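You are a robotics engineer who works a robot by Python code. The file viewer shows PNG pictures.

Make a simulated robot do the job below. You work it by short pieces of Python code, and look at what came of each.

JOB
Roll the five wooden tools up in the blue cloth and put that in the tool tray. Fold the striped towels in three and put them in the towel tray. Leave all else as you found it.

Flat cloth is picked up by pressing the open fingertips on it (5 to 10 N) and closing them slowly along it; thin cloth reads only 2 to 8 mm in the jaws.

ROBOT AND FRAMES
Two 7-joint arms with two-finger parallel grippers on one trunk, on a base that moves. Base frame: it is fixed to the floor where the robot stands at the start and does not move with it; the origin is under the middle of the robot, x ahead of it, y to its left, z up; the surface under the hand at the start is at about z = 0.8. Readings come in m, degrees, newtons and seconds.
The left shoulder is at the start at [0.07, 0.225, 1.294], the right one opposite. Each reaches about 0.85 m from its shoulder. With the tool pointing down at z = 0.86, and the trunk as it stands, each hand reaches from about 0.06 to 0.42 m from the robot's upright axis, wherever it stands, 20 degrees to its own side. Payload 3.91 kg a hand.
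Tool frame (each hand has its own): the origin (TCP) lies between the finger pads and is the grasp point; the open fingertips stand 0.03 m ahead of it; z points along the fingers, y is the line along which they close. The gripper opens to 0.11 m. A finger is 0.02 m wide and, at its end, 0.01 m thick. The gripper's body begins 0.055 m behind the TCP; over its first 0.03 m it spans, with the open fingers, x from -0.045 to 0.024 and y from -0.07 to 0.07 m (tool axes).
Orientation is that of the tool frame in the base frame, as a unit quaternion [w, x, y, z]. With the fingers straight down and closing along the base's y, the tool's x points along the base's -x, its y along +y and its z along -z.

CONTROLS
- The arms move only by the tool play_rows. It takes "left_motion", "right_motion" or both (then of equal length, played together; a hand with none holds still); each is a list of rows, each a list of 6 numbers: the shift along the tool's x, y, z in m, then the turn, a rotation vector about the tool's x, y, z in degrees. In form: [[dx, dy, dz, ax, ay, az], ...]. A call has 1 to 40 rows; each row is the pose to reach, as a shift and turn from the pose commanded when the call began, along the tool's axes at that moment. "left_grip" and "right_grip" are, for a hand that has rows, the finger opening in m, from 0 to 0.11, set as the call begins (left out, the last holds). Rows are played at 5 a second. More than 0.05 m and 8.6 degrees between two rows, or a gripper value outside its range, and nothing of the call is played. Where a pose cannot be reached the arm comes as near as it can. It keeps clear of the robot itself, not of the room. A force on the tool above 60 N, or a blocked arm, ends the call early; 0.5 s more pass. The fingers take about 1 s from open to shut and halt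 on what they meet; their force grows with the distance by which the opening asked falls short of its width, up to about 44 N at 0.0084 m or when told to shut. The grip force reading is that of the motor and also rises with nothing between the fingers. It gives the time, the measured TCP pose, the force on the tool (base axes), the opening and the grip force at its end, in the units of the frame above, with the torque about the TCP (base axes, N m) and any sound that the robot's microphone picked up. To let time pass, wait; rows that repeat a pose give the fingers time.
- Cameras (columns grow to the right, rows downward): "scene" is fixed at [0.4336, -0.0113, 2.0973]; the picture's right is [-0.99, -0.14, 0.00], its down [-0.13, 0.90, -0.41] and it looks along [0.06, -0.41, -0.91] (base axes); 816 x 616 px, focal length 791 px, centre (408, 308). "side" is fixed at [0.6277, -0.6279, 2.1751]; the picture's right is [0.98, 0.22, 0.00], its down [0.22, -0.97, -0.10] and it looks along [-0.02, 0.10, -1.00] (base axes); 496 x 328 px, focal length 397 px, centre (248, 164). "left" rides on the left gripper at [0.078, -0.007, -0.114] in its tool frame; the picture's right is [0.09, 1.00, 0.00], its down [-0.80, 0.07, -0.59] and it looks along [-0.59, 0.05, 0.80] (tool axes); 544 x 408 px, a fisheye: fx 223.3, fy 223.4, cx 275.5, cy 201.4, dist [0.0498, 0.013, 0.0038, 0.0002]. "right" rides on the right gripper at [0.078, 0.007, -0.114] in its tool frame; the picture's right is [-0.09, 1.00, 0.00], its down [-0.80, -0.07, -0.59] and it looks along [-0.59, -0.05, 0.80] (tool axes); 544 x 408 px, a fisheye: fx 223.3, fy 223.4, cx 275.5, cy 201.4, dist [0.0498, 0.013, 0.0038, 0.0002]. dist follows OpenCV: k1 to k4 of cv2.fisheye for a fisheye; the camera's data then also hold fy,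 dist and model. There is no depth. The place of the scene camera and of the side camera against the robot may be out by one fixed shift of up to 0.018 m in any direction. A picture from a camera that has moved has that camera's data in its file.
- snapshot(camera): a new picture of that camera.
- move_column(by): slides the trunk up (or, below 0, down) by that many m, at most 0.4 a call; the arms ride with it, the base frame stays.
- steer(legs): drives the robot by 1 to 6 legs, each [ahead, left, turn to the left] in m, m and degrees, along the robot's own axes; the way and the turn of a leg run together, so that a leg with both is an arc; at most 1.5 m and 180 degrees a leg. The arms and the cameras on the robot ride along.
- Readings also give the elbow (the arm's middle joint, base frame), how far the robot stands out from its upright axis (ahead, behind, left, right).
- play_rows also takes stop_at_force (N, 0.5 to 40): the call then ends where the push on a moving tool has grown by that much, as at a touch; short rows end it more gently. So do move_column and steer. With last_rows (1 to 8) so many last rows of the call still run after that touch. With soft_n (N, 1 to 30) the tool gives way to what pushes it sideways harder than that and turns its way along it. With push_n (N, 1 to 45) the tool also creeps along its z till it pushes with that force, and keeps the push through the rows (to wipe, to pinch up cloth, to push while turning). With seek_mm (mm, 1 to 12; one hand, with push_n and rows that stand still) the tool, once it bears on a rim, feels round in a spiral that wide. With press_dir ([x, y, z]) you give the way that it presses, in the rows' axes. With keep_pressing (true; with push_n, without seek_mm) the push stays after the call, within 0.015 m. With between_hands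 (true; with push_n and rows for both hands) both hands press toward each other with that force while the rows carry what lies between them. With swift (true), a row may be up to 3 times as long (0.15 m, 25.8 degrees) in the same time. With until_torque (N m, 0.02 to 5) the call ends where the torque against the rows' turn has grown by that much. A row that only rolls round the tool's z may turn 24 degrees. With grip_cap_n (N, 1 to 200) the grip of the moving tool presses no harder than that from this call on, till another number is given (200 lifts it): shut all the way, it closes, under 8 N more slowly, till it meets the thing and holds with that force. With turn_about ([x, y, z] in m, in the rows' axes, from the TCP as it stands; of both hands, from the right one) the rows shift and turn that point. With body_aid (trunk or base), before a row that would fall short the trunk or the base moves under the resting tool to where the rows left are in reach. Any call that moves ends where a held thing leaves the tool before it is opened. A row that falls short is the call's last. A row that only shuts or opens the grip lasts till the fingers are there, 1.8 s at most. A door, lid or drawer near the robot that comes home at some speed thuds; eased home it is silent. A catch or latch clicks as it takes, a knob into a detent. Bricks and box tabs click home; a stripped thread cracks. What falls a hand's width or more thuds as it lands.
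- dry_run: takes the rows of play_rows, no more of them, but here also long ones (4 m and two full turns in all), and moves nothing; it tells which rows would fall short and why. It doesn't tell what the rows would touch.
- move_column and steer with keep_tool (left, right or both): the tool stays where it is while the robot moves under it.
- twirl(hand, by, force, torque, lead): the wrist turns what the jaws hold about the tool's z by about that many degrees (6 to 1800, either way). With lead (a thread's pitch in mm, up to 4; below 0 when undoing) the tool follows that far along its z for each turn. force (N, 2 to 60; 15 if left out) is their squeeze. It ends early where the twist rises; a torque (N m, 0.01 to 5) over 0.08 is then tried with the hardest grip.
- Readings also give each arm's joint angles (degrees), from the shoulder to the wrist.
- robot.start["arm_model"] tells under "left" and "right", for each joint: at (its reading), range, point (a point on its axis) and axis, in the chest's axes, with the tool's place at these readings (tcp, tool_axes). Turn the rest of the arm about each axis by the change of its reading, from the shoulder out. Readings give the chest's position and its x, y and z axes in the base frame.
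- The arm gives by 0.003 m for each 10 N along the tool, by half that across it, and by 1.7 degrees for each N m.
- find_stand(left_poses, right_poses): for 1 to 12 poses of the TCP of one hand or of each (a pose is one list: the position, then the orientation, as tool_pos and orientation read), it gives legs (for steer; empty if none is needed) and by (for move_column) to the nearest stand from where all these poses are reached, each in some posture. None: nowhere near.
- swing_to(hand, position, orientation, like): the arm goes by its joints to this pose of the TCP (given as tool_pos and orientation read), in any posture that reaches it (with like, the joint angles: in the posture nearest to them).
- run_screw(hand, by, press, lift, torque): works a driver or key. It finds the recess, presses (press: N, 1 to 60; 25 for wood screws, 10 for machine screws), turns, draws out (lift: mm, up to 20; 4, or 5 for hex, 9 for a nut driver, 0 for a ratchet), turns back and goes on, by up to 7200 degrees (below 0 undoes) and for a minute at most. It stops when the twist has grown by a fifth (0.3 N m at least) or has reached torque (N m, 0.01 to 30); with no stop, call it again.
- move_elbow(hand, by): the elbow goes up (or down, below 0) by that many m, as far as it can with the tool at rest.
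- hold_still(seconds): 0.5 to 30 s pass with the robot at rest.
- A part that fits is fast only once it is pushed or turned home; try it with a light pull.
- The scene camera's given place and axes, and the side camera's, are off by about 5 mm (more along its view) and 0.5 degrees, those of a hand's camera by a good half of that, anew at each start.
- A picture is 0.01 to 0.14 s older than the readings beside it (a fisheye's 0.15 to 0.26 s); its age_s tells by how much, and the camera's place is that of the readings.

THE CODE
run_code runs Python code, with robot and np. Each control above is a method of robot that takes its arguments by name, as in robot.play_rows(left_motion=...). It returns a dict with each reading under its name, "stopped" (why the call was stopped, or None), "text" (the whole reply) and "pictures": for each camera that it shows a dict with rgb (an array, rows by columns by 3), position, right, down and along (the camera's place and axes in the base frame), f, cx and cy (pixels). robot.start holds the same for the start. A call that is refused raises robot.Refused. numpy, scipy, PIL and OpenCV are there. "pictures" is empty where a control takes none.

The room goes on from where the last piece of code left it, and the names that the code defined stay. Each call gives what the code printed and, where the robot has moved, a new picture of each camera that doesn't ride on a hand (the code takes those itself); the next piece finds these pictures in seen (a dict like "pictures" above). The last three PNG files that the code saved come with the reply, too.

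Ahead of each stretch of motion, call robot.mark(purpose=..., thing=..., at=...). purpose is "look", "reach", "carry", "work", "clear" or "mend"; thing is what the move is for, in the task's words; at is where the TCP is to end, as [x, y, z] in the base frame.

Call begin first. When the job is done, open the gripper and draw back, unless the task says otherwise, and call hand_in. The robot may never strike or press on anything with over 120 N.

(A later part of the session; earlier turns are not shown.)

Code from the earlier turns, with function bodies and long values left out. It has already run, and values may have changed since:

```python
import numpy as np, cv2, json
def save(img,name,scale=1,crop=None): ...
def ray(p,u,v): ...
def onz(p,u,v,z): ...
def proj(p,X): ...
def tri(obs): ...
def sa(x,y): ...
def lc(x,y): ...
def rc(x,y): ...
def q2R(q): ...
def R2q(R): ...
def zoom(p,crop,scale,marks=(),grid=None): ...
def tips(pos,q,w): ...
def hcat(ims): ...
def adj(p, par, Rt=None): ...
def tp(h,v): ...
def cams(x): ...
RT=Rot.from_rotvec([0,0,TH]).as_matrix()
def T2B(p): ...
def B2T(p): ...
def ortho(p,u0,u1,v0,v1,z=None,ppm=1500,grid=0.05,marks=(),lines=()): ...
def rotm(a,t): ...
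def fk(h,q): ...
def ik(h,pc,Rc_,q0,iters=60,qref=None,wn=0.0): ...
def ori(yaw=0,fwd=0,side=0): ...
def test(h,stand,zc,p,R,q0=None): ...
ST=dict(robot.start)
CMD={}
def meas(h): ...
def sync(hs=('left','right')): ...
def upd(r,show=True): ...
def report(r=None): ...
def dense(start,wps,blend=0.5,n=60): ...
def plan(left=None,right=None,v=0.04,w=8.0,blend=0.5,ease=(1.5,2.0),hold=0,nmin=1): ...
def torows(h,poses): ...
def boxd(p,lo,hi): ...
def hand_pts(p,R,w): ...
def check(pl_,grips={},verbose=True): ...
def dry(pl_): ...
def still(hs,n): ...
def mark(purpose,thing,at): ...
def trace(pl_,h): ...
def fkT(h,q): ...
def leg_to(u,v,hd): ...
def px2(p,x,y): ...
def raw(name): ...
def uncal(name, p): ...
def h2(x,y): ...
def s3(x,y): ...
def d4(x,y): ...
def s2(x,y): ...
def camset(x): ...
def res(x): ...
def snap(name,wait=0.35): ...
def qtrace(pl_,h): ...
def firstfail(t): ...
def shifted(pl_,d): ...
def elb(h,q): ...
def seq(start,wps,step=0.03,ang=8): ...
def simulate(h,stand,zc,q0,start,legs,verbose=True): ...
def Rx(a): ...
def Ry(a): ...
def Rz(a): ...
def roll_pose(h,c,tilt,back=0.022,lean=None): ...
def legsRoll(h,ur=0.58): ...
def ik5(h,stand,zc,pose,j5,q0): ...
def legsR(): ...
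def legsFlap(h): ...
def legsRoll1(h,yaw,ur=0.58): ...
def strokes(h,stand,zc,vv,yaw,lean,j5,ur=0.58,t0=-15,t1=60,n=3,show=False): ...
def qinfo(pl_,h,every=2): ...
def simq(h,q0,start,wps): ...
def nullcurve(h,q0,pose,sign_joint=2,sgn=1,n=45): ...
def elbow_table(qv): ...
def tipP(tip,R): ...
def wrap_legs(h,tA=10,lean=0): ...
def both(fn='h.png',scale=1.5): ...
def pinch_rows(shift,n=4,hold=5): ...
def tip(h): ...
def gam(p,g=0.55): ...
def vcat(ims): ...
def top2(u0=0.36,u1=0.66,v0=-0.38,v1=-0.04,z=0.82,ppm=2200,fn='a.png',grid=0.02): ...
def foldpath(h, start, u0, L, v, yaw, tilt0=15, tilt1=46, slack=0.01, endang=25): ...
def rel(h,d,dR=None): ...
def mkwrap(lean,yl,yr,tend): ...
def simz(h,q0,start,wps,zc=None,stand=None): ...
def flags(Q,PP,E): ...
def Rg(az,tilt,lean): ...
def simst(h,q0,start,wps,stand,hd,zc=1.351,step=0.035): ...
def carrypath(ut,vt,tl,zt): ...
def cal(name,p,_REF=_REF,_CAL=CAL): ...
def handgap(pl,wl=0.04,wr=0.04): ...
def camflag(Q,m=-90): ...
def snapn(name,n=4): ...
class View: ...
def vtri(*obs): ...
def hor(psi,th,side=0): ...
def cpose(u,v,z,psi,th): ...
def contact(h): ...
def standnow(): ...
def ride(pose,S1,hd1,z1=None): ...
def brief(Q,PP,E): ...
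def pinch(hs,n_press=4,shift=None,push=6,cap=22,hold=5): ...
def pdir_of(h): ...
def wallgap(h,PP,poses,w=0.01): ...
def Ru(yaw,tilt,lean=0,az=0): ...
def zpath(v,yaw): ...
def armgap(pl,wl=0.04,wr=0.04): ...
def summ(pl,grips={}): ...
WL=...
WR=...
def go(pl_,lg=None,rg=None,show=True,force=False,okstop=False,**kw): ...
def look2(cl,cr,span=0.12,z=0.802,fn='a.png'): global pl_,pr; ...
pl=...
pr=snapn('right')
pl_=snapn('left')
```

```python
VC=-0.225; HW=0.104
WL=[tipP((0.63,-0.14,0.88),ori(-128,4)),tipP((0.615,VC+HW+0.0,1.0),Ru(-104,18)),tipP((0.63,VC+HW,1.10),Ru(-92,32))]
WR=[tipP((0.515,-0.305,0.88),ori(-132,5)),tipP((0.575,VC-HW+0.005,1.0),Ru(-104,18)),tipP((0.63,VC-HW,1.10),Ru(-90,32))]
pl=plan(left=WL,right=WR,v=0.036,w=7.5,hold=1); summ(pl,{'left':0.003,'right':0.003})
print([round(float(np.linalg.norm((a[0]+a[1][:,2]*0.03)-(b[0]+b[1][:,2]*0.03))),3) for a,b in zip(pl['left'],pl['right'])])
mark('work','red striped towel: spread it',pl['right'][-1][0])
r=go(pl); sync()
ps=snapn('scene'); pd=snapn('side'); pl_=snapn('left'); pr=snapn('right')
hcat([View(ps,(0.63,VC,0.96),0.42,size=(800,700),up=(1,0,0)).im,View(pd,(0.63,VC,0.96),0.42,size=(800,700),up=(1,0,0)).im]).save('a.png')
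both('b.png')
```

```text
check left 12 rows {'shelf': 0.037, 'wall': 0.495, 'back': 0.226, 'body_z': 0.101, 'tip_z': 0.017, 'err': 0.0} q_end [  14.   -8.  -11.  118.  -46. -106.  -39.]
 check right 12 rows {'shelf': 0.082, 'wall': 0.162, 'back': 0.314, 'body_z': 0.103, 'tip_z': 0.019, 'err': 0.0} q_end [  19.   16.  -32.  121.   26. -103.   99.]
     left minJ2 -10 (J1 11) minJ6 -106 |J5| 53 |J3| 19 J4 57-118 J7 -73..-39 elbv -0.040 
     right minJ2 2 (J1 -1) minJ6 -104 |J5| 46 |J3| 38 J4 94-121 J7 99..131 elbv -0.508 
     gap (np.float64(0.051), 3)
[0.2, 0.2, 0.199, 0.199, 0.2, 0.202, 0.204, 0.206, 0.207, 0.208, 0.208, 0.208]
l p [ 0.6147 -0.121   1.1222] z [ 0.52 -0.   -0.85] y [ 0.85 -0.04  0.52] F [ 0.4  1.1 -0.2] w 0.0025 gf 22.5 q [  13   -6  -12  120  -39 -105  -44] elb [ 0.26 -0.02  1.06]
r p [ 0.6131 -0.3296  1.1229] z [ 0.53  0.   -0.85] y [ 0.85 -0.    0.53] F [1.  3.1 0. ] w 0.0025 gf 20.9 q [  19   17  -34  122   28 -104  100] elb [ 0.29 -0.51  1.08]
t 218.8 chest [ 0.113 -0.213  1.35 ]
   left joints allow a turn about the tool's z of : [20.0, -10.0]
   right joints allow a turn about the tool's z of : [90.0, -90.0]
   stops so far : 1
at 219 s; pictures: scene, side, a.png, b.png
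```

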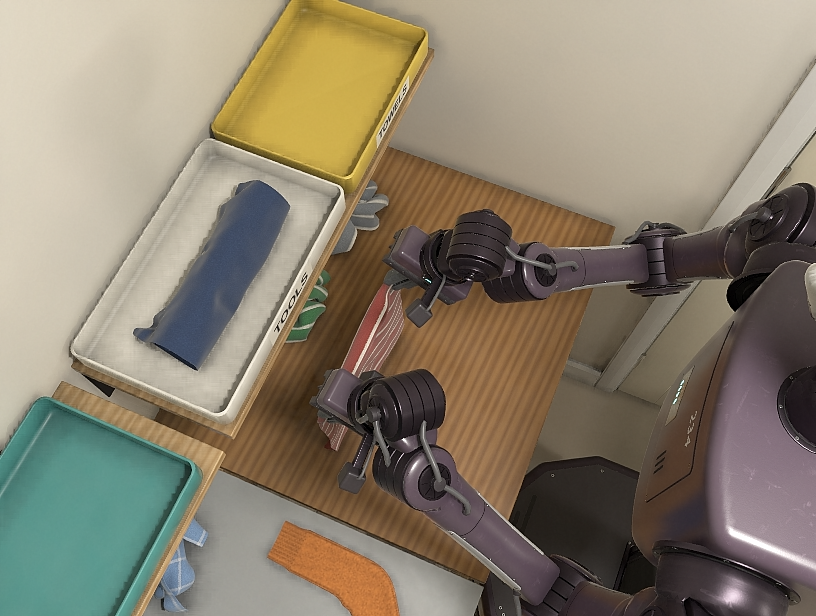

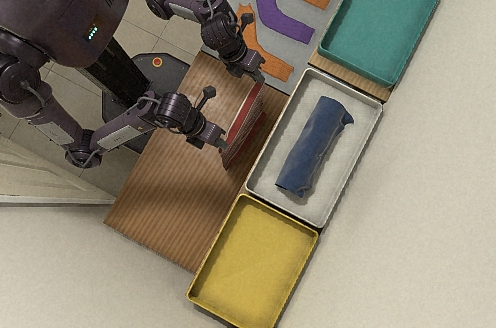

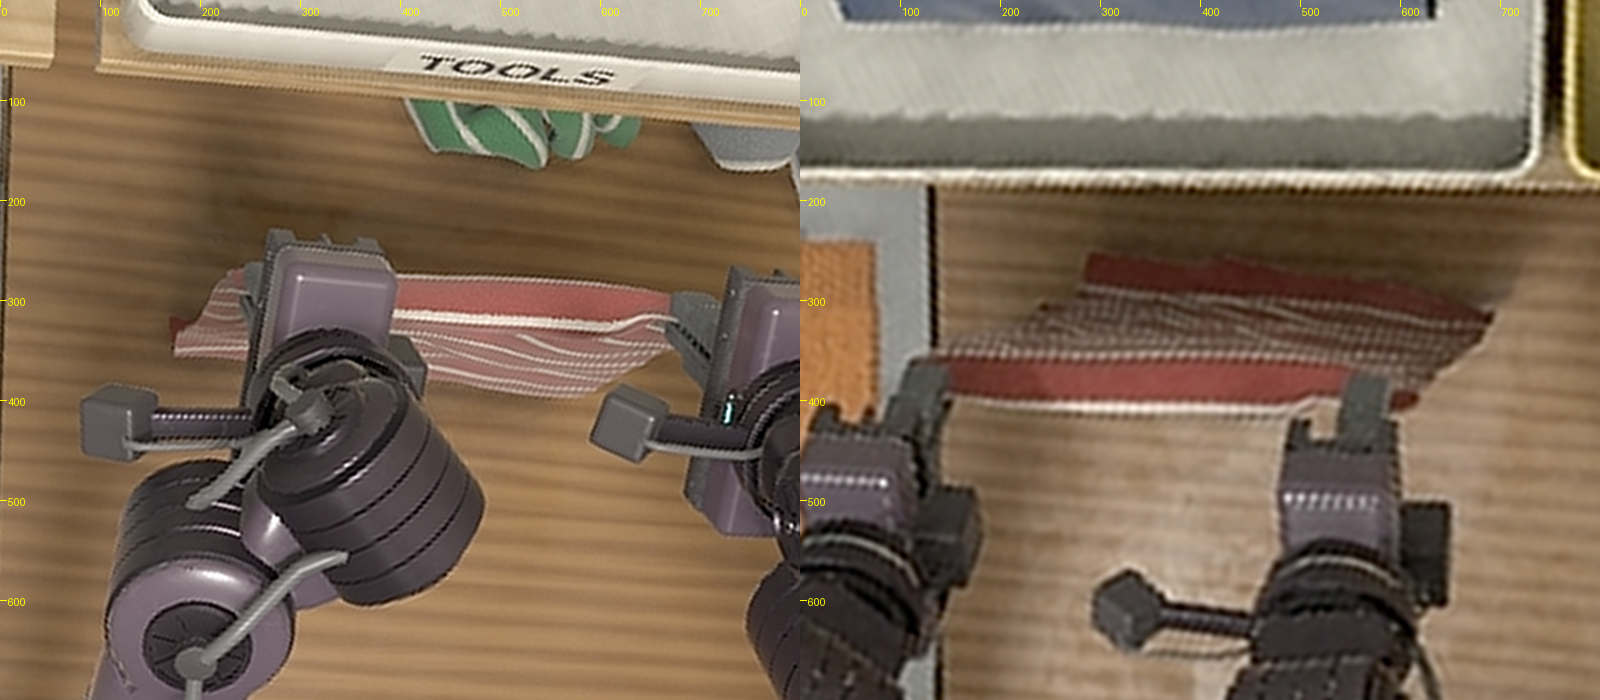

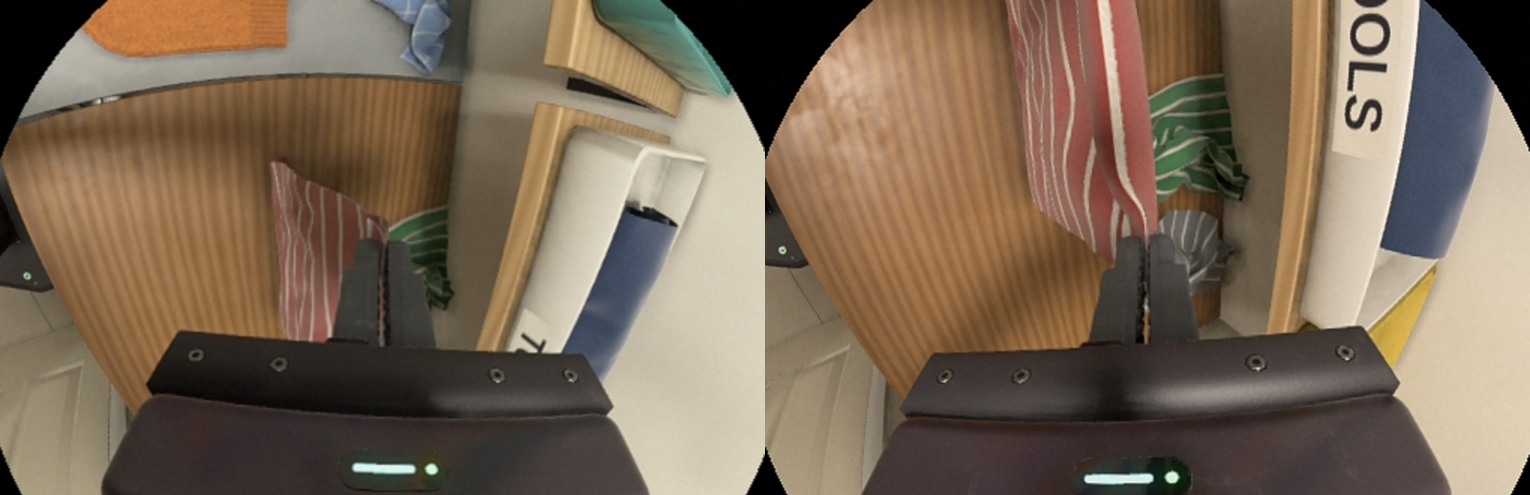

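```python
V1=View(pr,(0.63,-0.24,0.93),0.30,size=(900,800),up=(1,0,0)); V2=View(pl_,(0.63,-0.17,0.9),0.30,size=(900,800),up=(1,0,0))
hcat([V2.im,V1.im]).save('a.png')
hcat([ortho(gam(ps,0.8),0.56,0.74,-0.40,-0.06,z=0.803,ppm=2600,grid=0.02),ortho(gam(pd,0.8),0.56,0.74,-0.40,-0.06,z=0.803,ppm=2600,grid=0.02)]).save('b.png')
print(tip('left'),tip('right'),B2T(pd['position']))
```

```text
[ 0.6303 -0.1211  1.0966] [ 0.6288 -0.3295  1.0974] [ 0.7627 -0.4432  2.1667]
at 219 s; pictures: a.png, b.png
```

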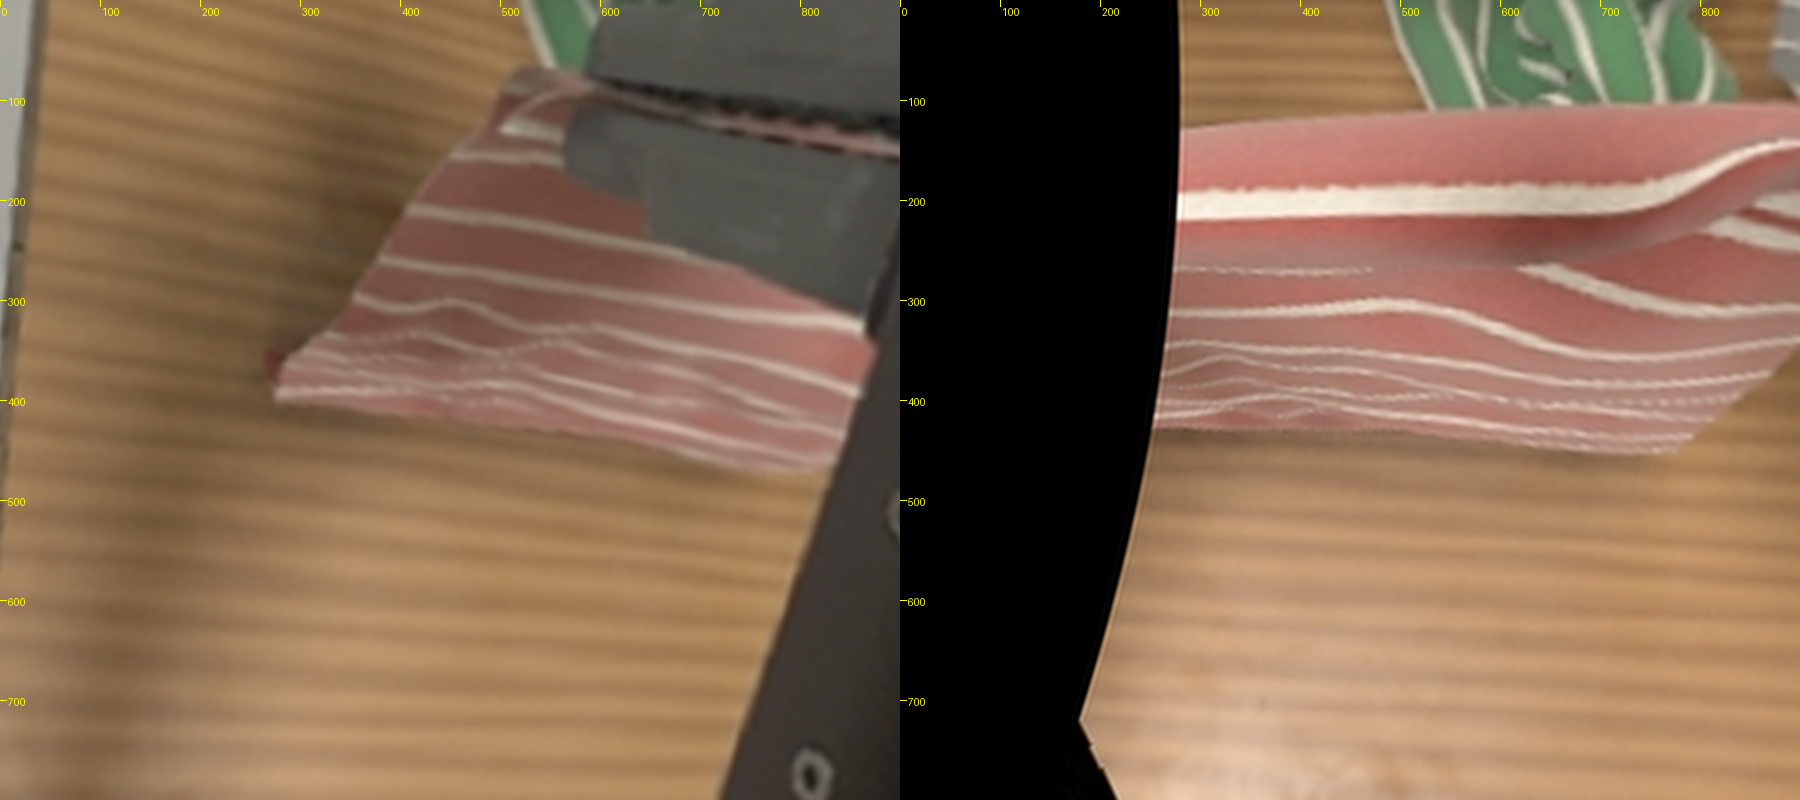

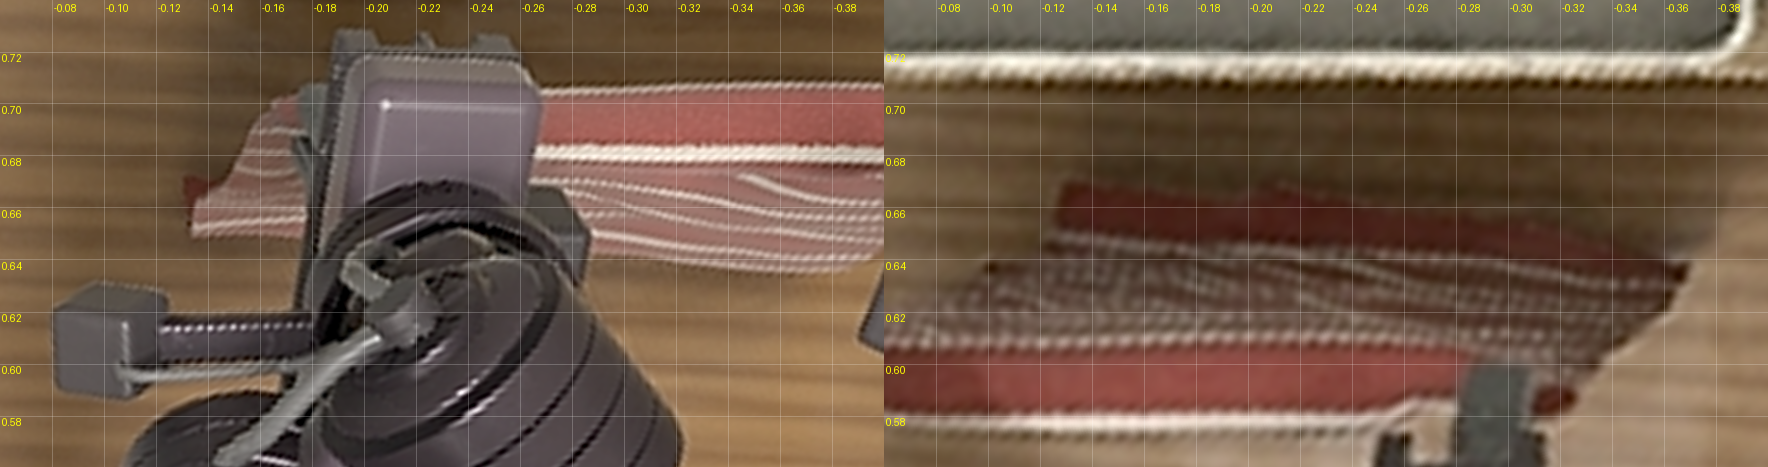

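```python
VC=-0.238
def two(u,z,tilt,vc=None,hw=None,yl=-92,yr=-90):
    vc=VC if vc is None else vc; hw=HW if hw is None else hw
    return tipP((u,vc+hw,z),Ru(yl,tilt)),tipP((u,vc-hw,z),Ru(yr,tilt))
def plan2(L,**kw):
    W=[two(*x) if not isinstance(x,dict) else two(**x) for x in L]; return plan(left=[w[0] for w in W],right=[w[1] for w in W],**kw)
pl=plan2([(0.595,1.099,32,-0.235),(0.49,0.985,22)],v=0.022,w=4,hold=1,blend=0.3); summ(pl,{'left':0.003,'right':0.003}); qinfo(pl,'left',2);
```

```text
check left 11 rows {'shelf': 0.092, 'wall': 0.548, 'back': 0.322, 'body_z': 0.189, 'tip_z': 0.181, 'err': 0.0} q_end [ -10.    7.  -23.  129.  -41. -100.  -27.]
 check right 11 rows {'shelf': 0.093, 'wall': 0.095, 'back': 0.324, 'body_z': 0.217, 'tip_z': 0.181, 'err': 0.0} q_end [ -6.  30. -40. 134.  33. -95. 106.]
     left minJ2 -6 (J1 12) minJ6 -107 |J5| 41 |J3| 23 J4 120-129 J7 -43..-27 elbv -0.020 CAM
     right minJ2 17 (J1 17) minJ6 -104 |J5| 33 |J3| 40 J4 124-134 J7 99..106 elbv -0.575 
     gap (np.float64(0.06), 9)
     0 [  12.   -6.  -14.  120.  -39. -106.  -43.] elb [ 0.26  -0.02   1.062]  
     2 [   6.   -4.  -17.  126.  -40. -107.  -39.] elb [ 0.229 -0.011  1.054]  
     4 [  -0.   -1.  -19.  128.  -40. -105.  -36.] elb [0.198 0.004 1.05 ]  
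     6 [  -5.    3.  -21.  129.  -41. -103.  -32.] elb [0.17  0.022 1.049]  
     8 [  -9.    7.  -23.  129.  -41. -100.  -28.] elb [0.149 0.042 1.052] CAM 
     10 [ -10.    7.  -23.  129.  -41. -100.  -27.] elb [0.146 0.045 1.052] CAM
at 219 s; pictures: none, as the robot has not moved
```

```python
pl=plan2([(0.595,1.099,31,-0.235,None,-99),(0.495,0.987,19,None,None,-110)],v=0.022,w=4,hold=1,blend=0.3); summ(pl,{'left':0.003,'right':0.003}); Q=qinfo(pl,'left',3)
if not camflag(Q):
    mark('work','red striped towel: fold in three',pl['right'][-1][0])
    r=go(pl)
    def foldlook(u0=0.44,u1=0.70,v0=-0.42,v1=-0.06,z=0.804,ppm=2400):
        global ps,pd,pl_,pr
        ps=snapn('scene',3); pd=snapn('side',3); pl_=snapn('left',3); pr=snapn('right',3)
        hcat([ortho(gam(p,0.8),u0,u1,v0,v1,z=z,ppm=ppm,grid=0.02) for p in(ps,pd)]).save('a.png')
        hcat([ortho(gam(p,0.8),u0,u1,v0,v1,z=z,ppm=ppm,grid=0.02) for p in(pl_,pr)]).save('b.png')
        print(tip('left'),tip('right'))
    foldlook()
```

```text
check left 11 rows {'shelf': 0.091, 'wall': 0.529, 'back': 0.321, 'body_z': 0.19, 'tip_z': 0.182, 'err': 0.0} q_end [ -10.   -1.  -19.  127.  -46. -104.  -49.]
 check right 11 rows {'shelf': 0.093, 'wall': 0.111, 'back': 0.324, 'body_z': 0.214, 'tip_z': 0.183, 'err': 0.0} q_end [ -4.  26. -37. 132.  32. -99. 102.]
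     left minJ2 -7 (J1 9) minJ6 -108 |J5| 46 |J3| 19 J4 120-127 J7 -49..-45 elbv -0.026 
     right minJ2 17 (J1 18) minJ6 -105 |J5| 32 |J3| 37 J4 124-132 J7 99..102 elbv -0.559 
     gap (np.float64(0.053), 9)
     0 [  12.   -6.  -14.  120.  -40. -106.  -45.] elb [ 0.261 -0.023  1.062]  
     3 [   3.   -6.  -16.  126.  -42. -108.  -49.] elb [ 0.215 -0.023  1.053]  
     6 [  -5.   -3.  -17.  127.  -44. -106.  -49.] elb [ 0.171 -0.01   1.05 ]  
     9 [ -10.   -1.  -19.  127.  -46. -104.  -49.] elb [0.145 0.003 1.051]  
     10 [ -10.   -1.  -19.  127.  -46. -104.  -49.] elb [0.145 0.003 1.051]  
l p [ 0.4862 -0.1339  1.0147] z [ 0.33  0.   -0.94] y [ 0.89 -0.34  0.31] F [-0.4  1.4 -0.7] w 0.0025 gf 22.5 q [ -11   -1  -18  128  -47 -103  -48] elb [0.14 0.   1.05]
r p [ 0.4863 -0.3418  1.0142] z [ 0.33 -0.   -0.94] y [0.94 0.   0.33] F [ 2.6  2.3 -0.2] w 0.0025 gf 21.4 q [ -4  27 -39 132  32 -99 104] elb [ 0.18 -0.56  1.08]
t 221.6 chest [ 0.112 -0.213  1.35 ]
   left joints allow a turn about the tool's z of : [50.0, -20.0]
   right joints allow a turn about the tool's z of : [80.0, -100.0]
   stops so far : 1
[ 0.495 -0.134  0.987] [ 0.495 -0.342  0.987]
at 222 s; pictures: scene, side, a.png, b.png
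```

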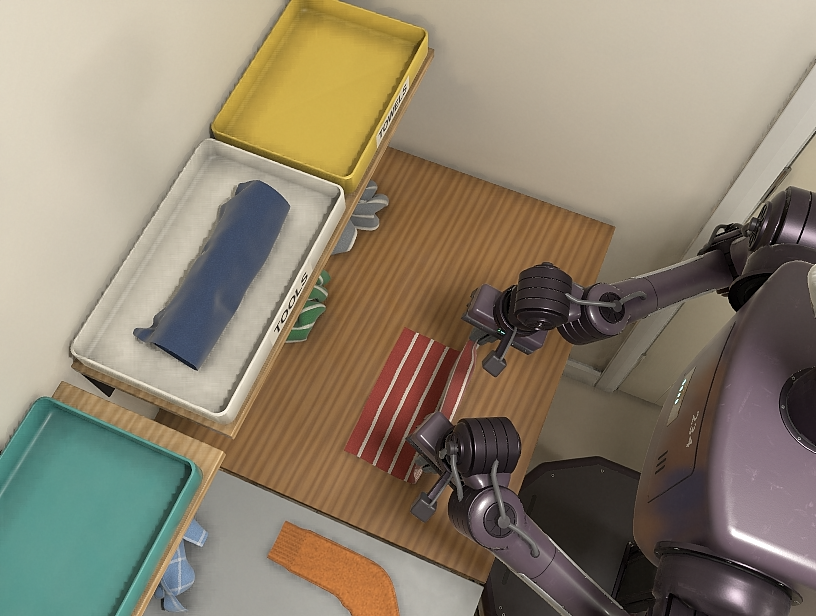

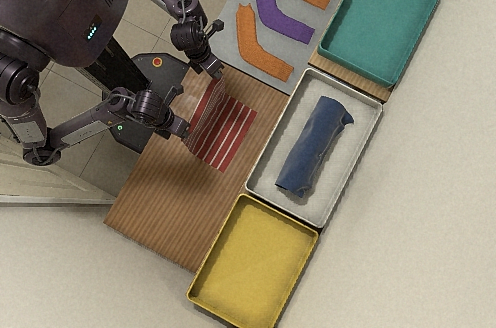

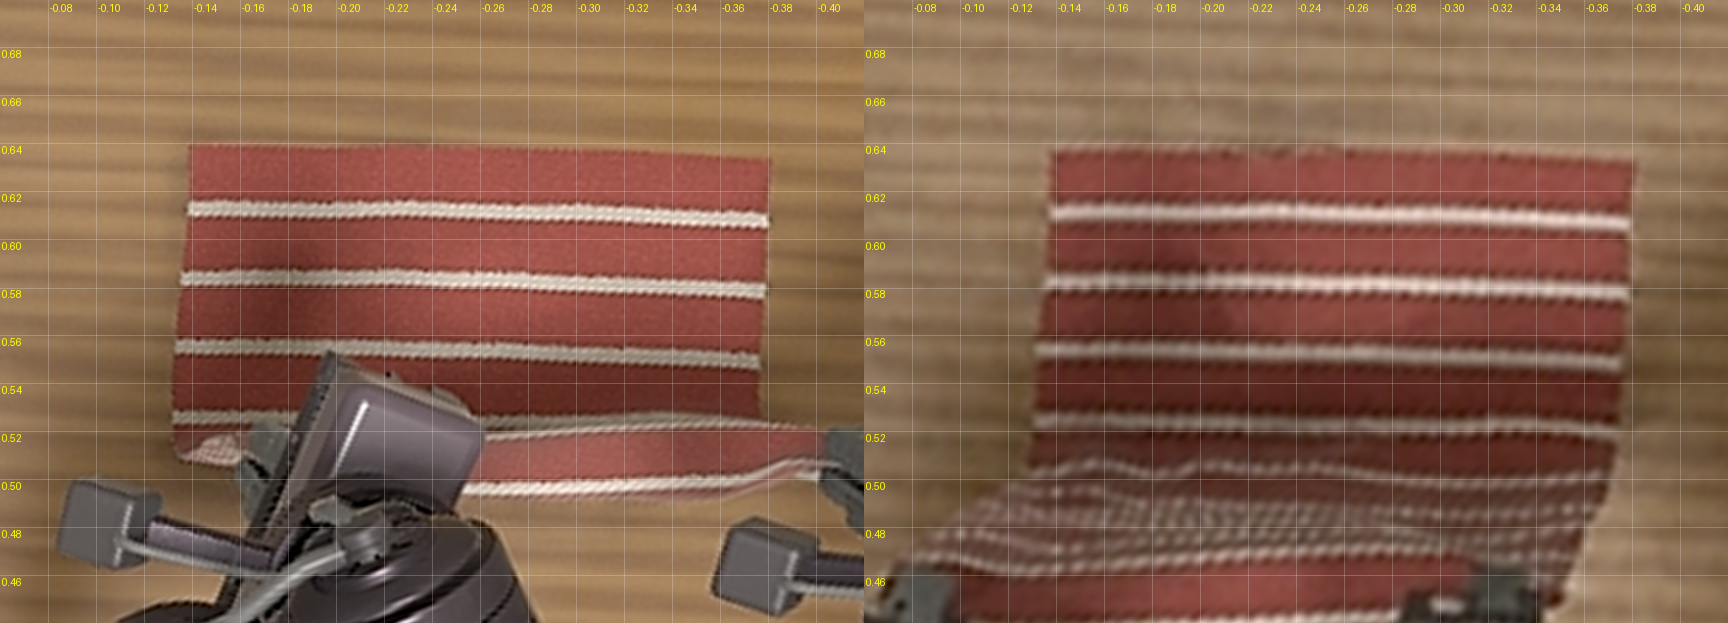

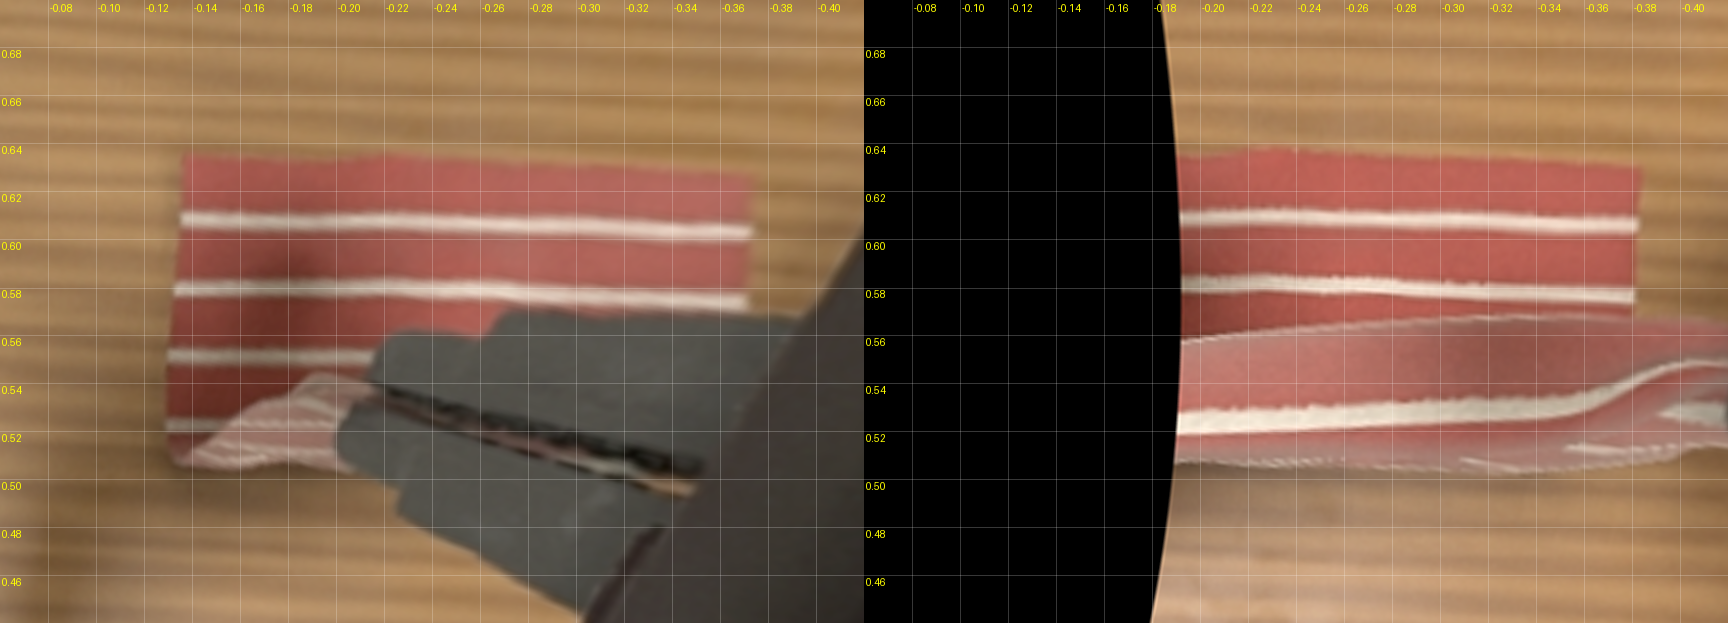

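```python
VC=-0.254
pl=plan2([(0.545,0.99,20,-0.25,None,-106),(0.652,0.878,16,None,None,-95,-92)],v=0.022,w=4,hold=1,blend=0.35); summ(pl,{'left':0.003,'right':0.003}); Q=qinfo(pl,'left',3)
if not camflag(Q):
    r=go(pl); foldlook()
```

```text
check left 12 rows {'shelf': 0.063, 'wall': 0.522, 'back': 0.26, 'body_z': 0.139, 'tip_z': 0.075, 'err': 0.0} q_end [ 19.   4. -25.  82. -35. -81. -35.]
 check right 12 rows {'shelf': 0.064, 'wall': 0.12, 'back': 0.261, 'body_z': 0.139, 'tip_z': 0.075, 'err': 0.0} q_end [  9.  -2. -16.  89.  27. -82.  81.]
     left minJ2 -2 (J1 -4) minJ6 -104 |J5| 46 |J3| 25 J4 82-125 J7 -48..-35 elbv -0.004 
     right minJ2 -2 (J1 9) minJ6 -99 |J5| 33 |J3| 36 J4 89-131 J7 81..100 elbv -0.550 
     gap (np.float64(0.054), 0)
     0 [  -8.   -2.  -18.  125.  -46. -104.  -48.] elb [ 0.155 -0.001  1.05 ]  
     3 [  2.  -1. -19. 113. -44. -99. -43.] elb [0.207 0.002 1.051]  
     6 [ 10.   2. -21.  99. -41. -91. -38.] elb [0.248 0.02  1.058]  
     9 [ 18.   4. -25.  84. -36. -82. -35.] elb [0.287 0.028 1.07 ]  
     11 [ 19.   4. -25.  82. -35. -81. -35.] elb [0.291 0.028 1.072]  
l p [ 0.6455 -0.1493  0.9071] z [ 0.28  0.   -0.96] y [ 0.96 -0.09  0.28] F [-2.3  1.9  0.2] w 0.0025 gf 22.6 q [ 18   5 -25  84 -34 -82 -36] elb [0.29 0.03 1.07]
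r p [ 0.6458 -0.3576  0.9067] z [ 0.28 -0.   -0.96] y [ 0.96 -0.04  0.28] F [ 0.7  1.  -0.5] w 0.0025 gf 21.2 q [  8  -1 -17  90  27 -82  82] elb [ 0.24 -0.42  1.06]
t 224.2 chest [ 0.114 -0.213  1.35 ]
   left joints allow a turn about the tool's z of : [250.0, -170.0]
   right joints allow a turn about the tool's z of : [60.0, -360.0]
   stops so far : 1
[ 0.652 -0.15   0.878] [ 0.652 -0.358  0.878]
at 224 s; pictures: scene, side, a.png, b.png
```

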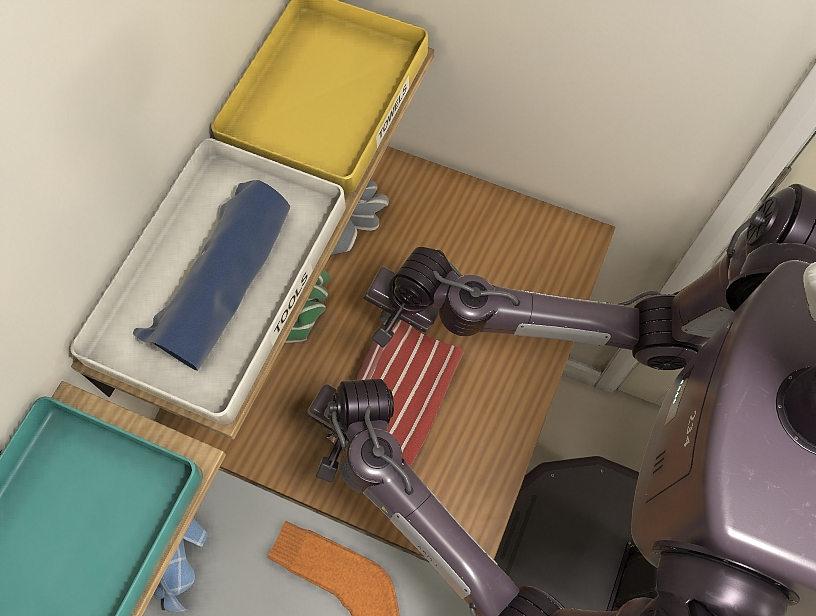

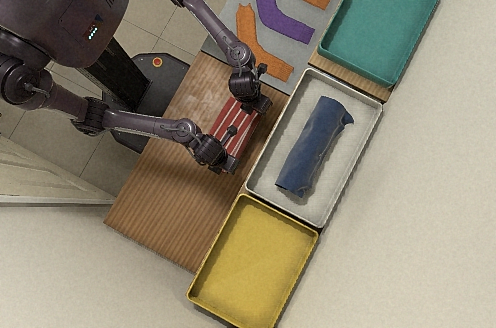

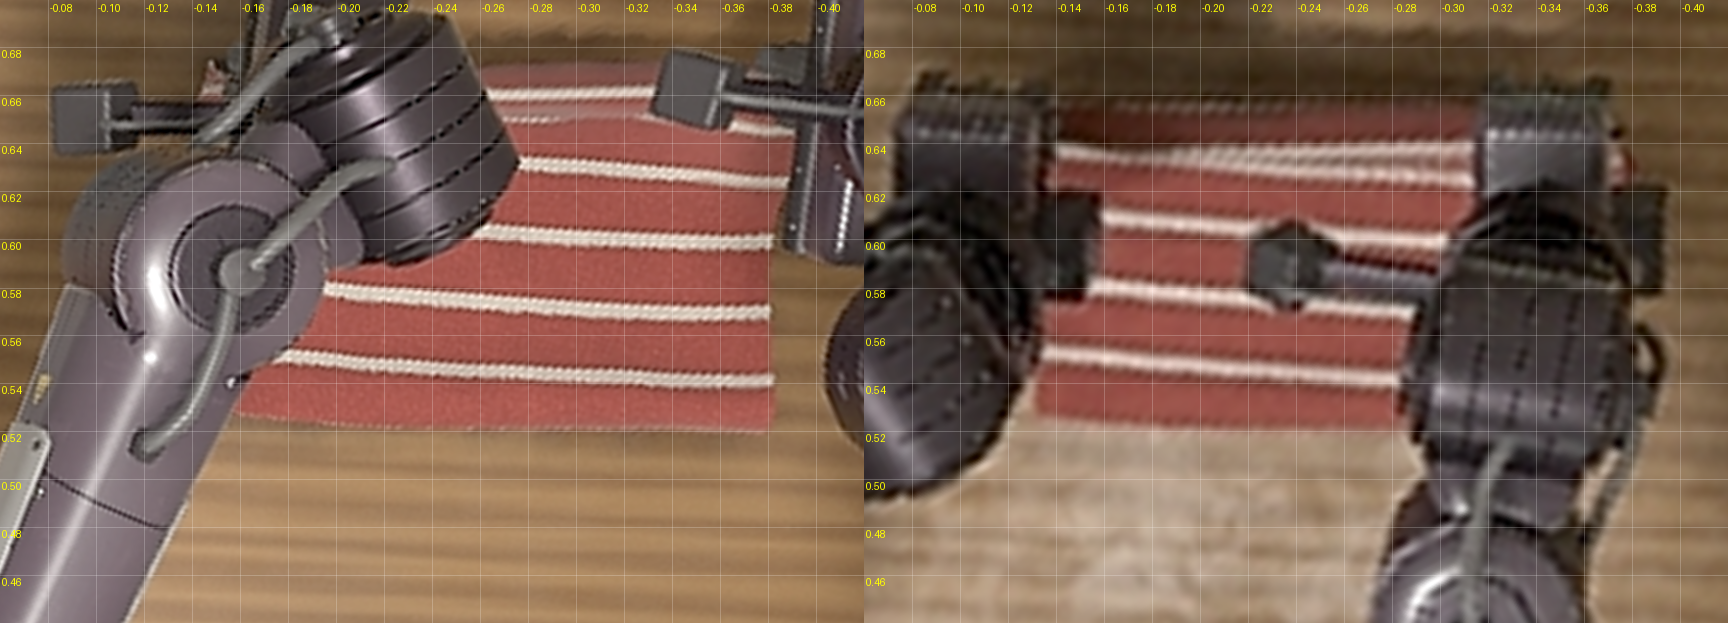

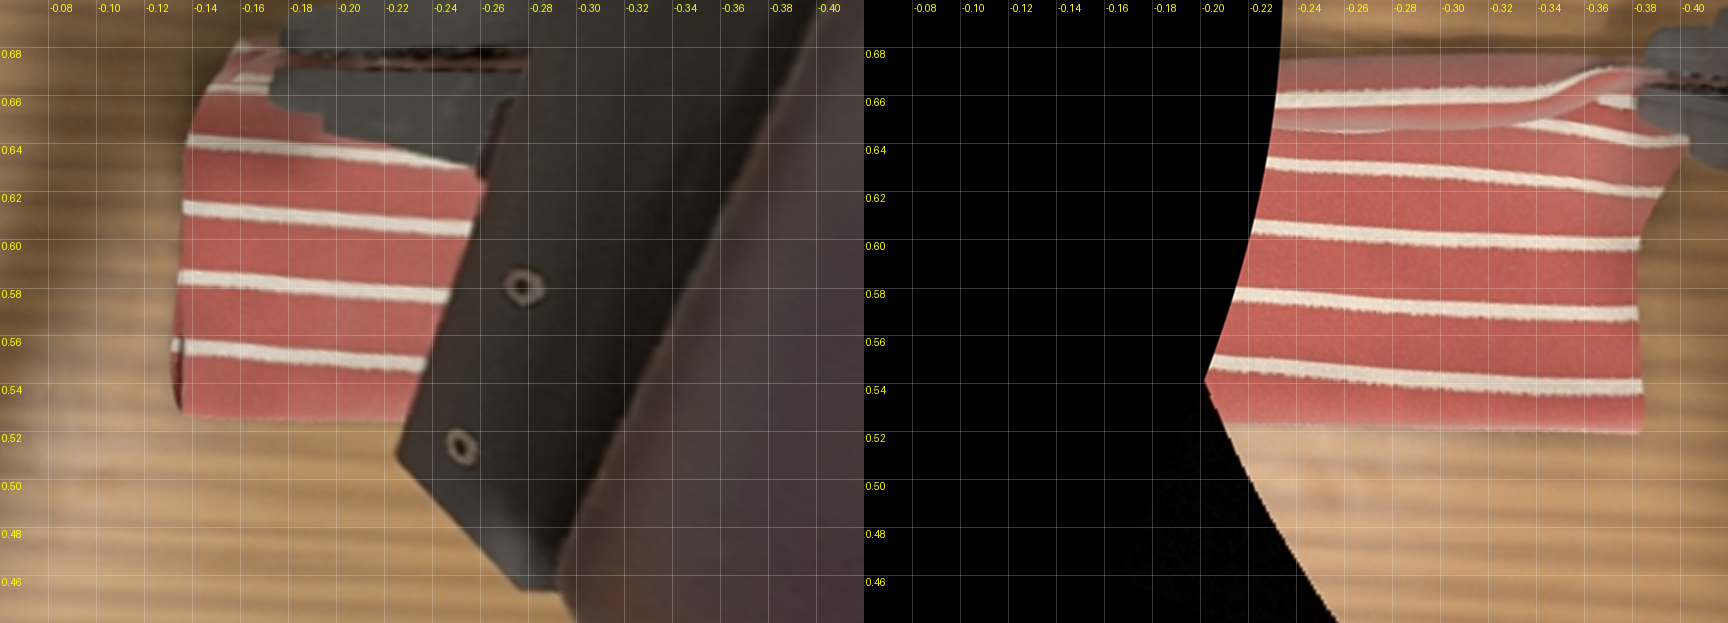

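```python
WL=[tipP((0.628,-0.149,0.873),Ru(-94,12)),tipP((0.596,-0.148,0.857),Ru(-93,7)),tipP((0.579,-0.147,0.832),Ru(-92,3)),tipP((0.5755,-0.147,0.811),Ru(-92,0))]
WR=[tipP((0.622,-0.359,0.872),Ru(-92,12)),tipP((0.590,-0.360,0.855),Ru(-92,7)),tipP((0.573,-0.360,0.831),Ru(-92,3)),tipP((0.5695,-0.360,0.811),Ru(-92,0))]
pl=plan(left=WL,right=WR,v=0.017,w=4); summ(pl,{'left':0.003,'right':0.003}); Q=qinfo(pl,'left',2)
```

```text
check left 8 rows {'shelf': 0.068, 'wall': 0.53, 'back': 0.266, 'body_z': 0.096, 'tip_z': 0.011, 'err': 0.0} q_end [ 12.  -2. -17.  77. -37. -88. -38.]
 check right 8 rows {'shelf': 0.07, 'wall': 0.237, 'back': 0.268, 'body_z': 0.096, 'tip_z': 0.011, 'err': 0.0} q_end [  4.  -2. -16.  85.  27. -90.  81.]
     left minJ2 -2 (J1 12) minJ6 -90 |J5| 38 |J3| 24 J4 77-85 J7 -38..-36 elbv -0.003 
     right minJ2 -2 (J1 4) minJ6 -90 |J5| 28 |J3| 18 J4 85-93 J7 81..82 elbv -0.433 
     gap (np.float64(0.059), 0)
     0 [ 17.   3. -24.  83. -35. -83. -36.] elb [0.286 0.025 1.069]  
     2 [ 13.   0. -20.  85. -37. -88. -37.] elb [0.268 0.01  1.062]  
     4 [ 11.  -1. -18.  84. -38. -90. -37.] elb [0.254 0.001 1.058]  
     6 [ 11.  -2. -17.  78. -37. -89. -38.] elb [ 0.257 -0.003  1.06 ]  
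     7 [ 12.  -2. -17.  77. -37. -88. -38.] elb [ 0.259 -0.003  1.06 ]
at 224 s; pictures: none, as the robot has not moved
```

```python
r=go(pl,show=False)
def unpinch(hs,d=-0.021,up=0.03,inward=0.0,w=0.046):
    out={}
    for h in hs:
        p,R=CMD[h]; s=-1 if h=='left' else 1
        out[h]=[(p+[d*0.5,0,0],R),(p+[d,0,0],R),(p+[d,0,0.001],R),(p+[d,0,up*0.45],R),(p+[d-0.003,s*inward*0.6,up*0.9],R),(p+[d-0.005,s*inward,up],R)]
    return go(out,**{('lg' if h=='left' else 'rg'):w for h in hs})
mark('clear','red striped towel',CMD['right'][0]+[-0.026,0.015,0.03])
r=unpinch(['left','right'],inward=0.015)
foldlook(u0=0.46,u1=0.68)
```

```text
l p [ 0.5512 -0.161   0.8701] z [ 0.  0. -1.] y [ 1.   -0.03  0.  ] F [1.2 2.  1.5] w 0.0464 gf 0.2 q [  6  -5 -16  87 -38 -95 -37] elb [ 0.23 -0.02  1.06]
r p [ 0.5456 -0.3457  0.8703] z [ 0.01 -0.   -1.  ] y [ 1.   -0.03  0.01] F [-0.2  1.  -0.2] w 0.046 gf 0.0 q [  1   3 -22  95  31 -95  84] elb [ 0.2  -0.44  1.05]
t 227.9 chest [ 0.113 -0.213  1.35 ]
   left joints allow a turn about the tool's z of : [170.0, -300.0]
   right joints allow a turn about the tool's z of : [130.0, -110.0]
   stops so far : 1
[ 0.5495 -0.162   0.841 ] [ 0.5435 -0.345   0.841 ]
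at 228 s; pictures: scene, side, a.png, b.png
```

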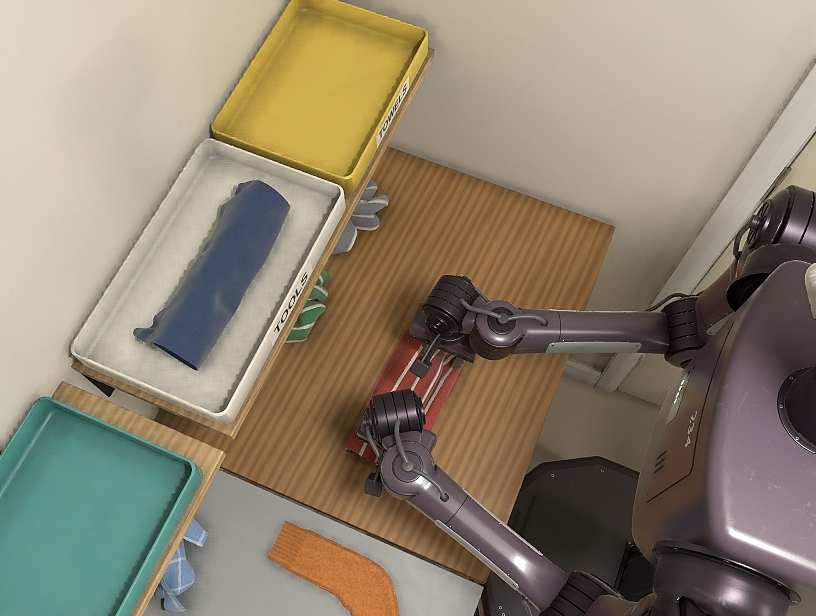

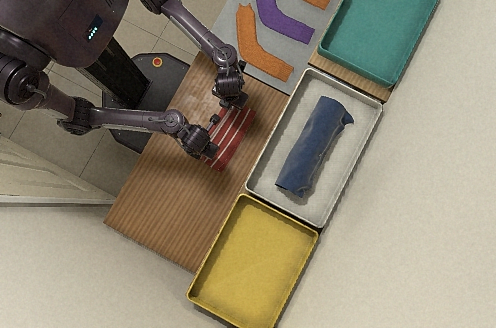

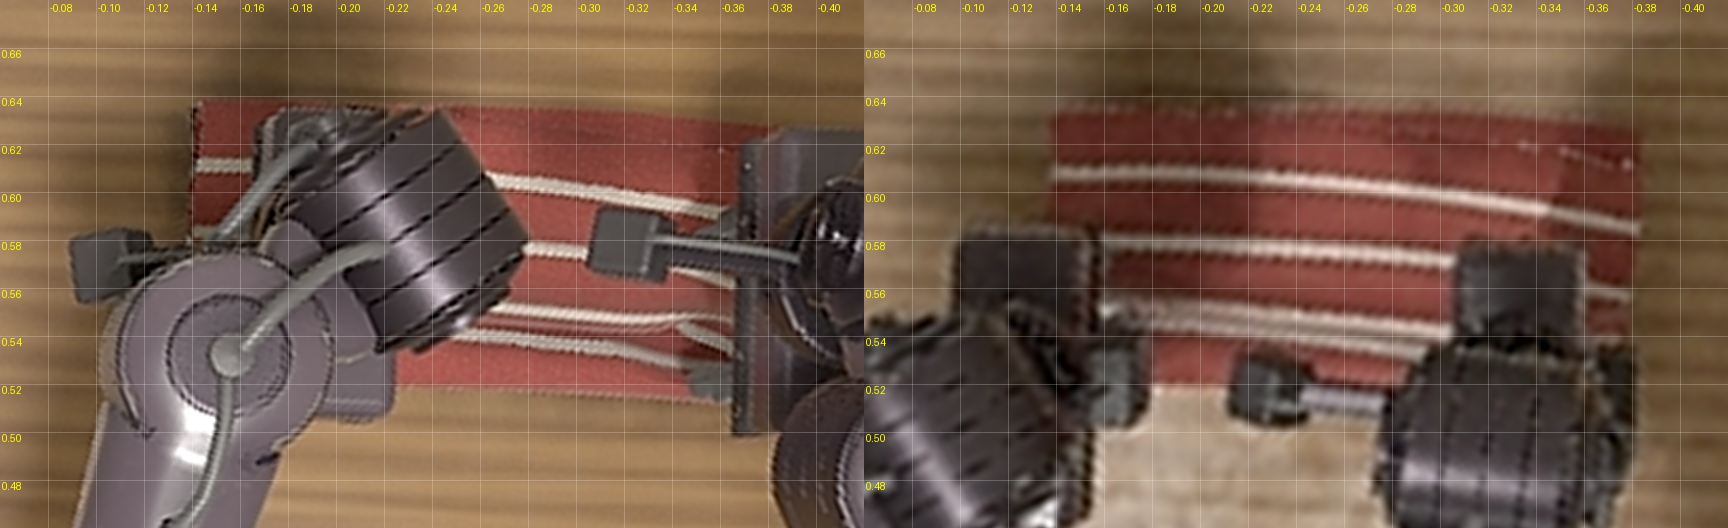

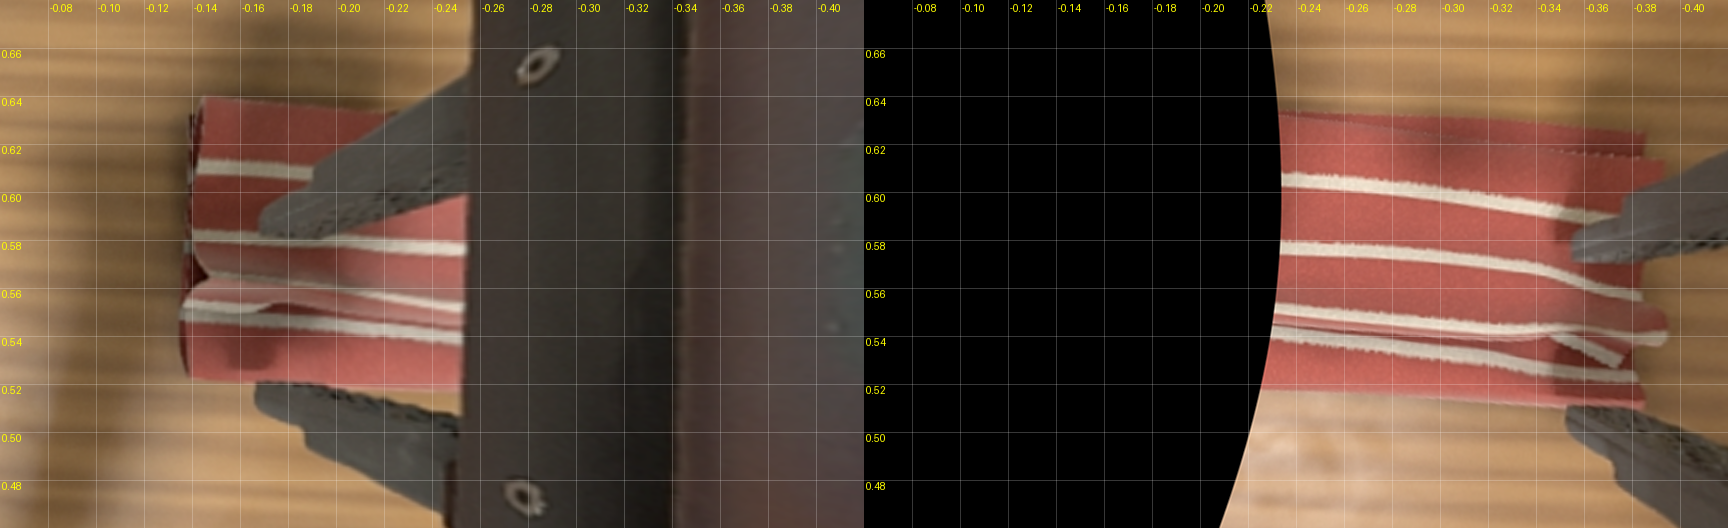

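```python
pr=snapn('right',6); pl_=snapn('left',6); ps=snapn('scene',6)
hcat([View(pl_,(0.56,-0.16,0.812),0.13,up=(0,0,1),g=0.7).im,View(pr,(0.55,-0.33,0.812),0.15,g=0.7).im]).save('a.png')
View(ps,(0.56,-0.29,0.812),0.2,g=0.7,size=(1200,700)).im.save('b.png')
print(B2T(pl_['position']),B2T(pr['position']))
```

```text
[ 0.5471 -0.0816  0.9842] [ 0.5508 -0.271   0.9804]
at 228 s; pictures: a.png, b.png
```

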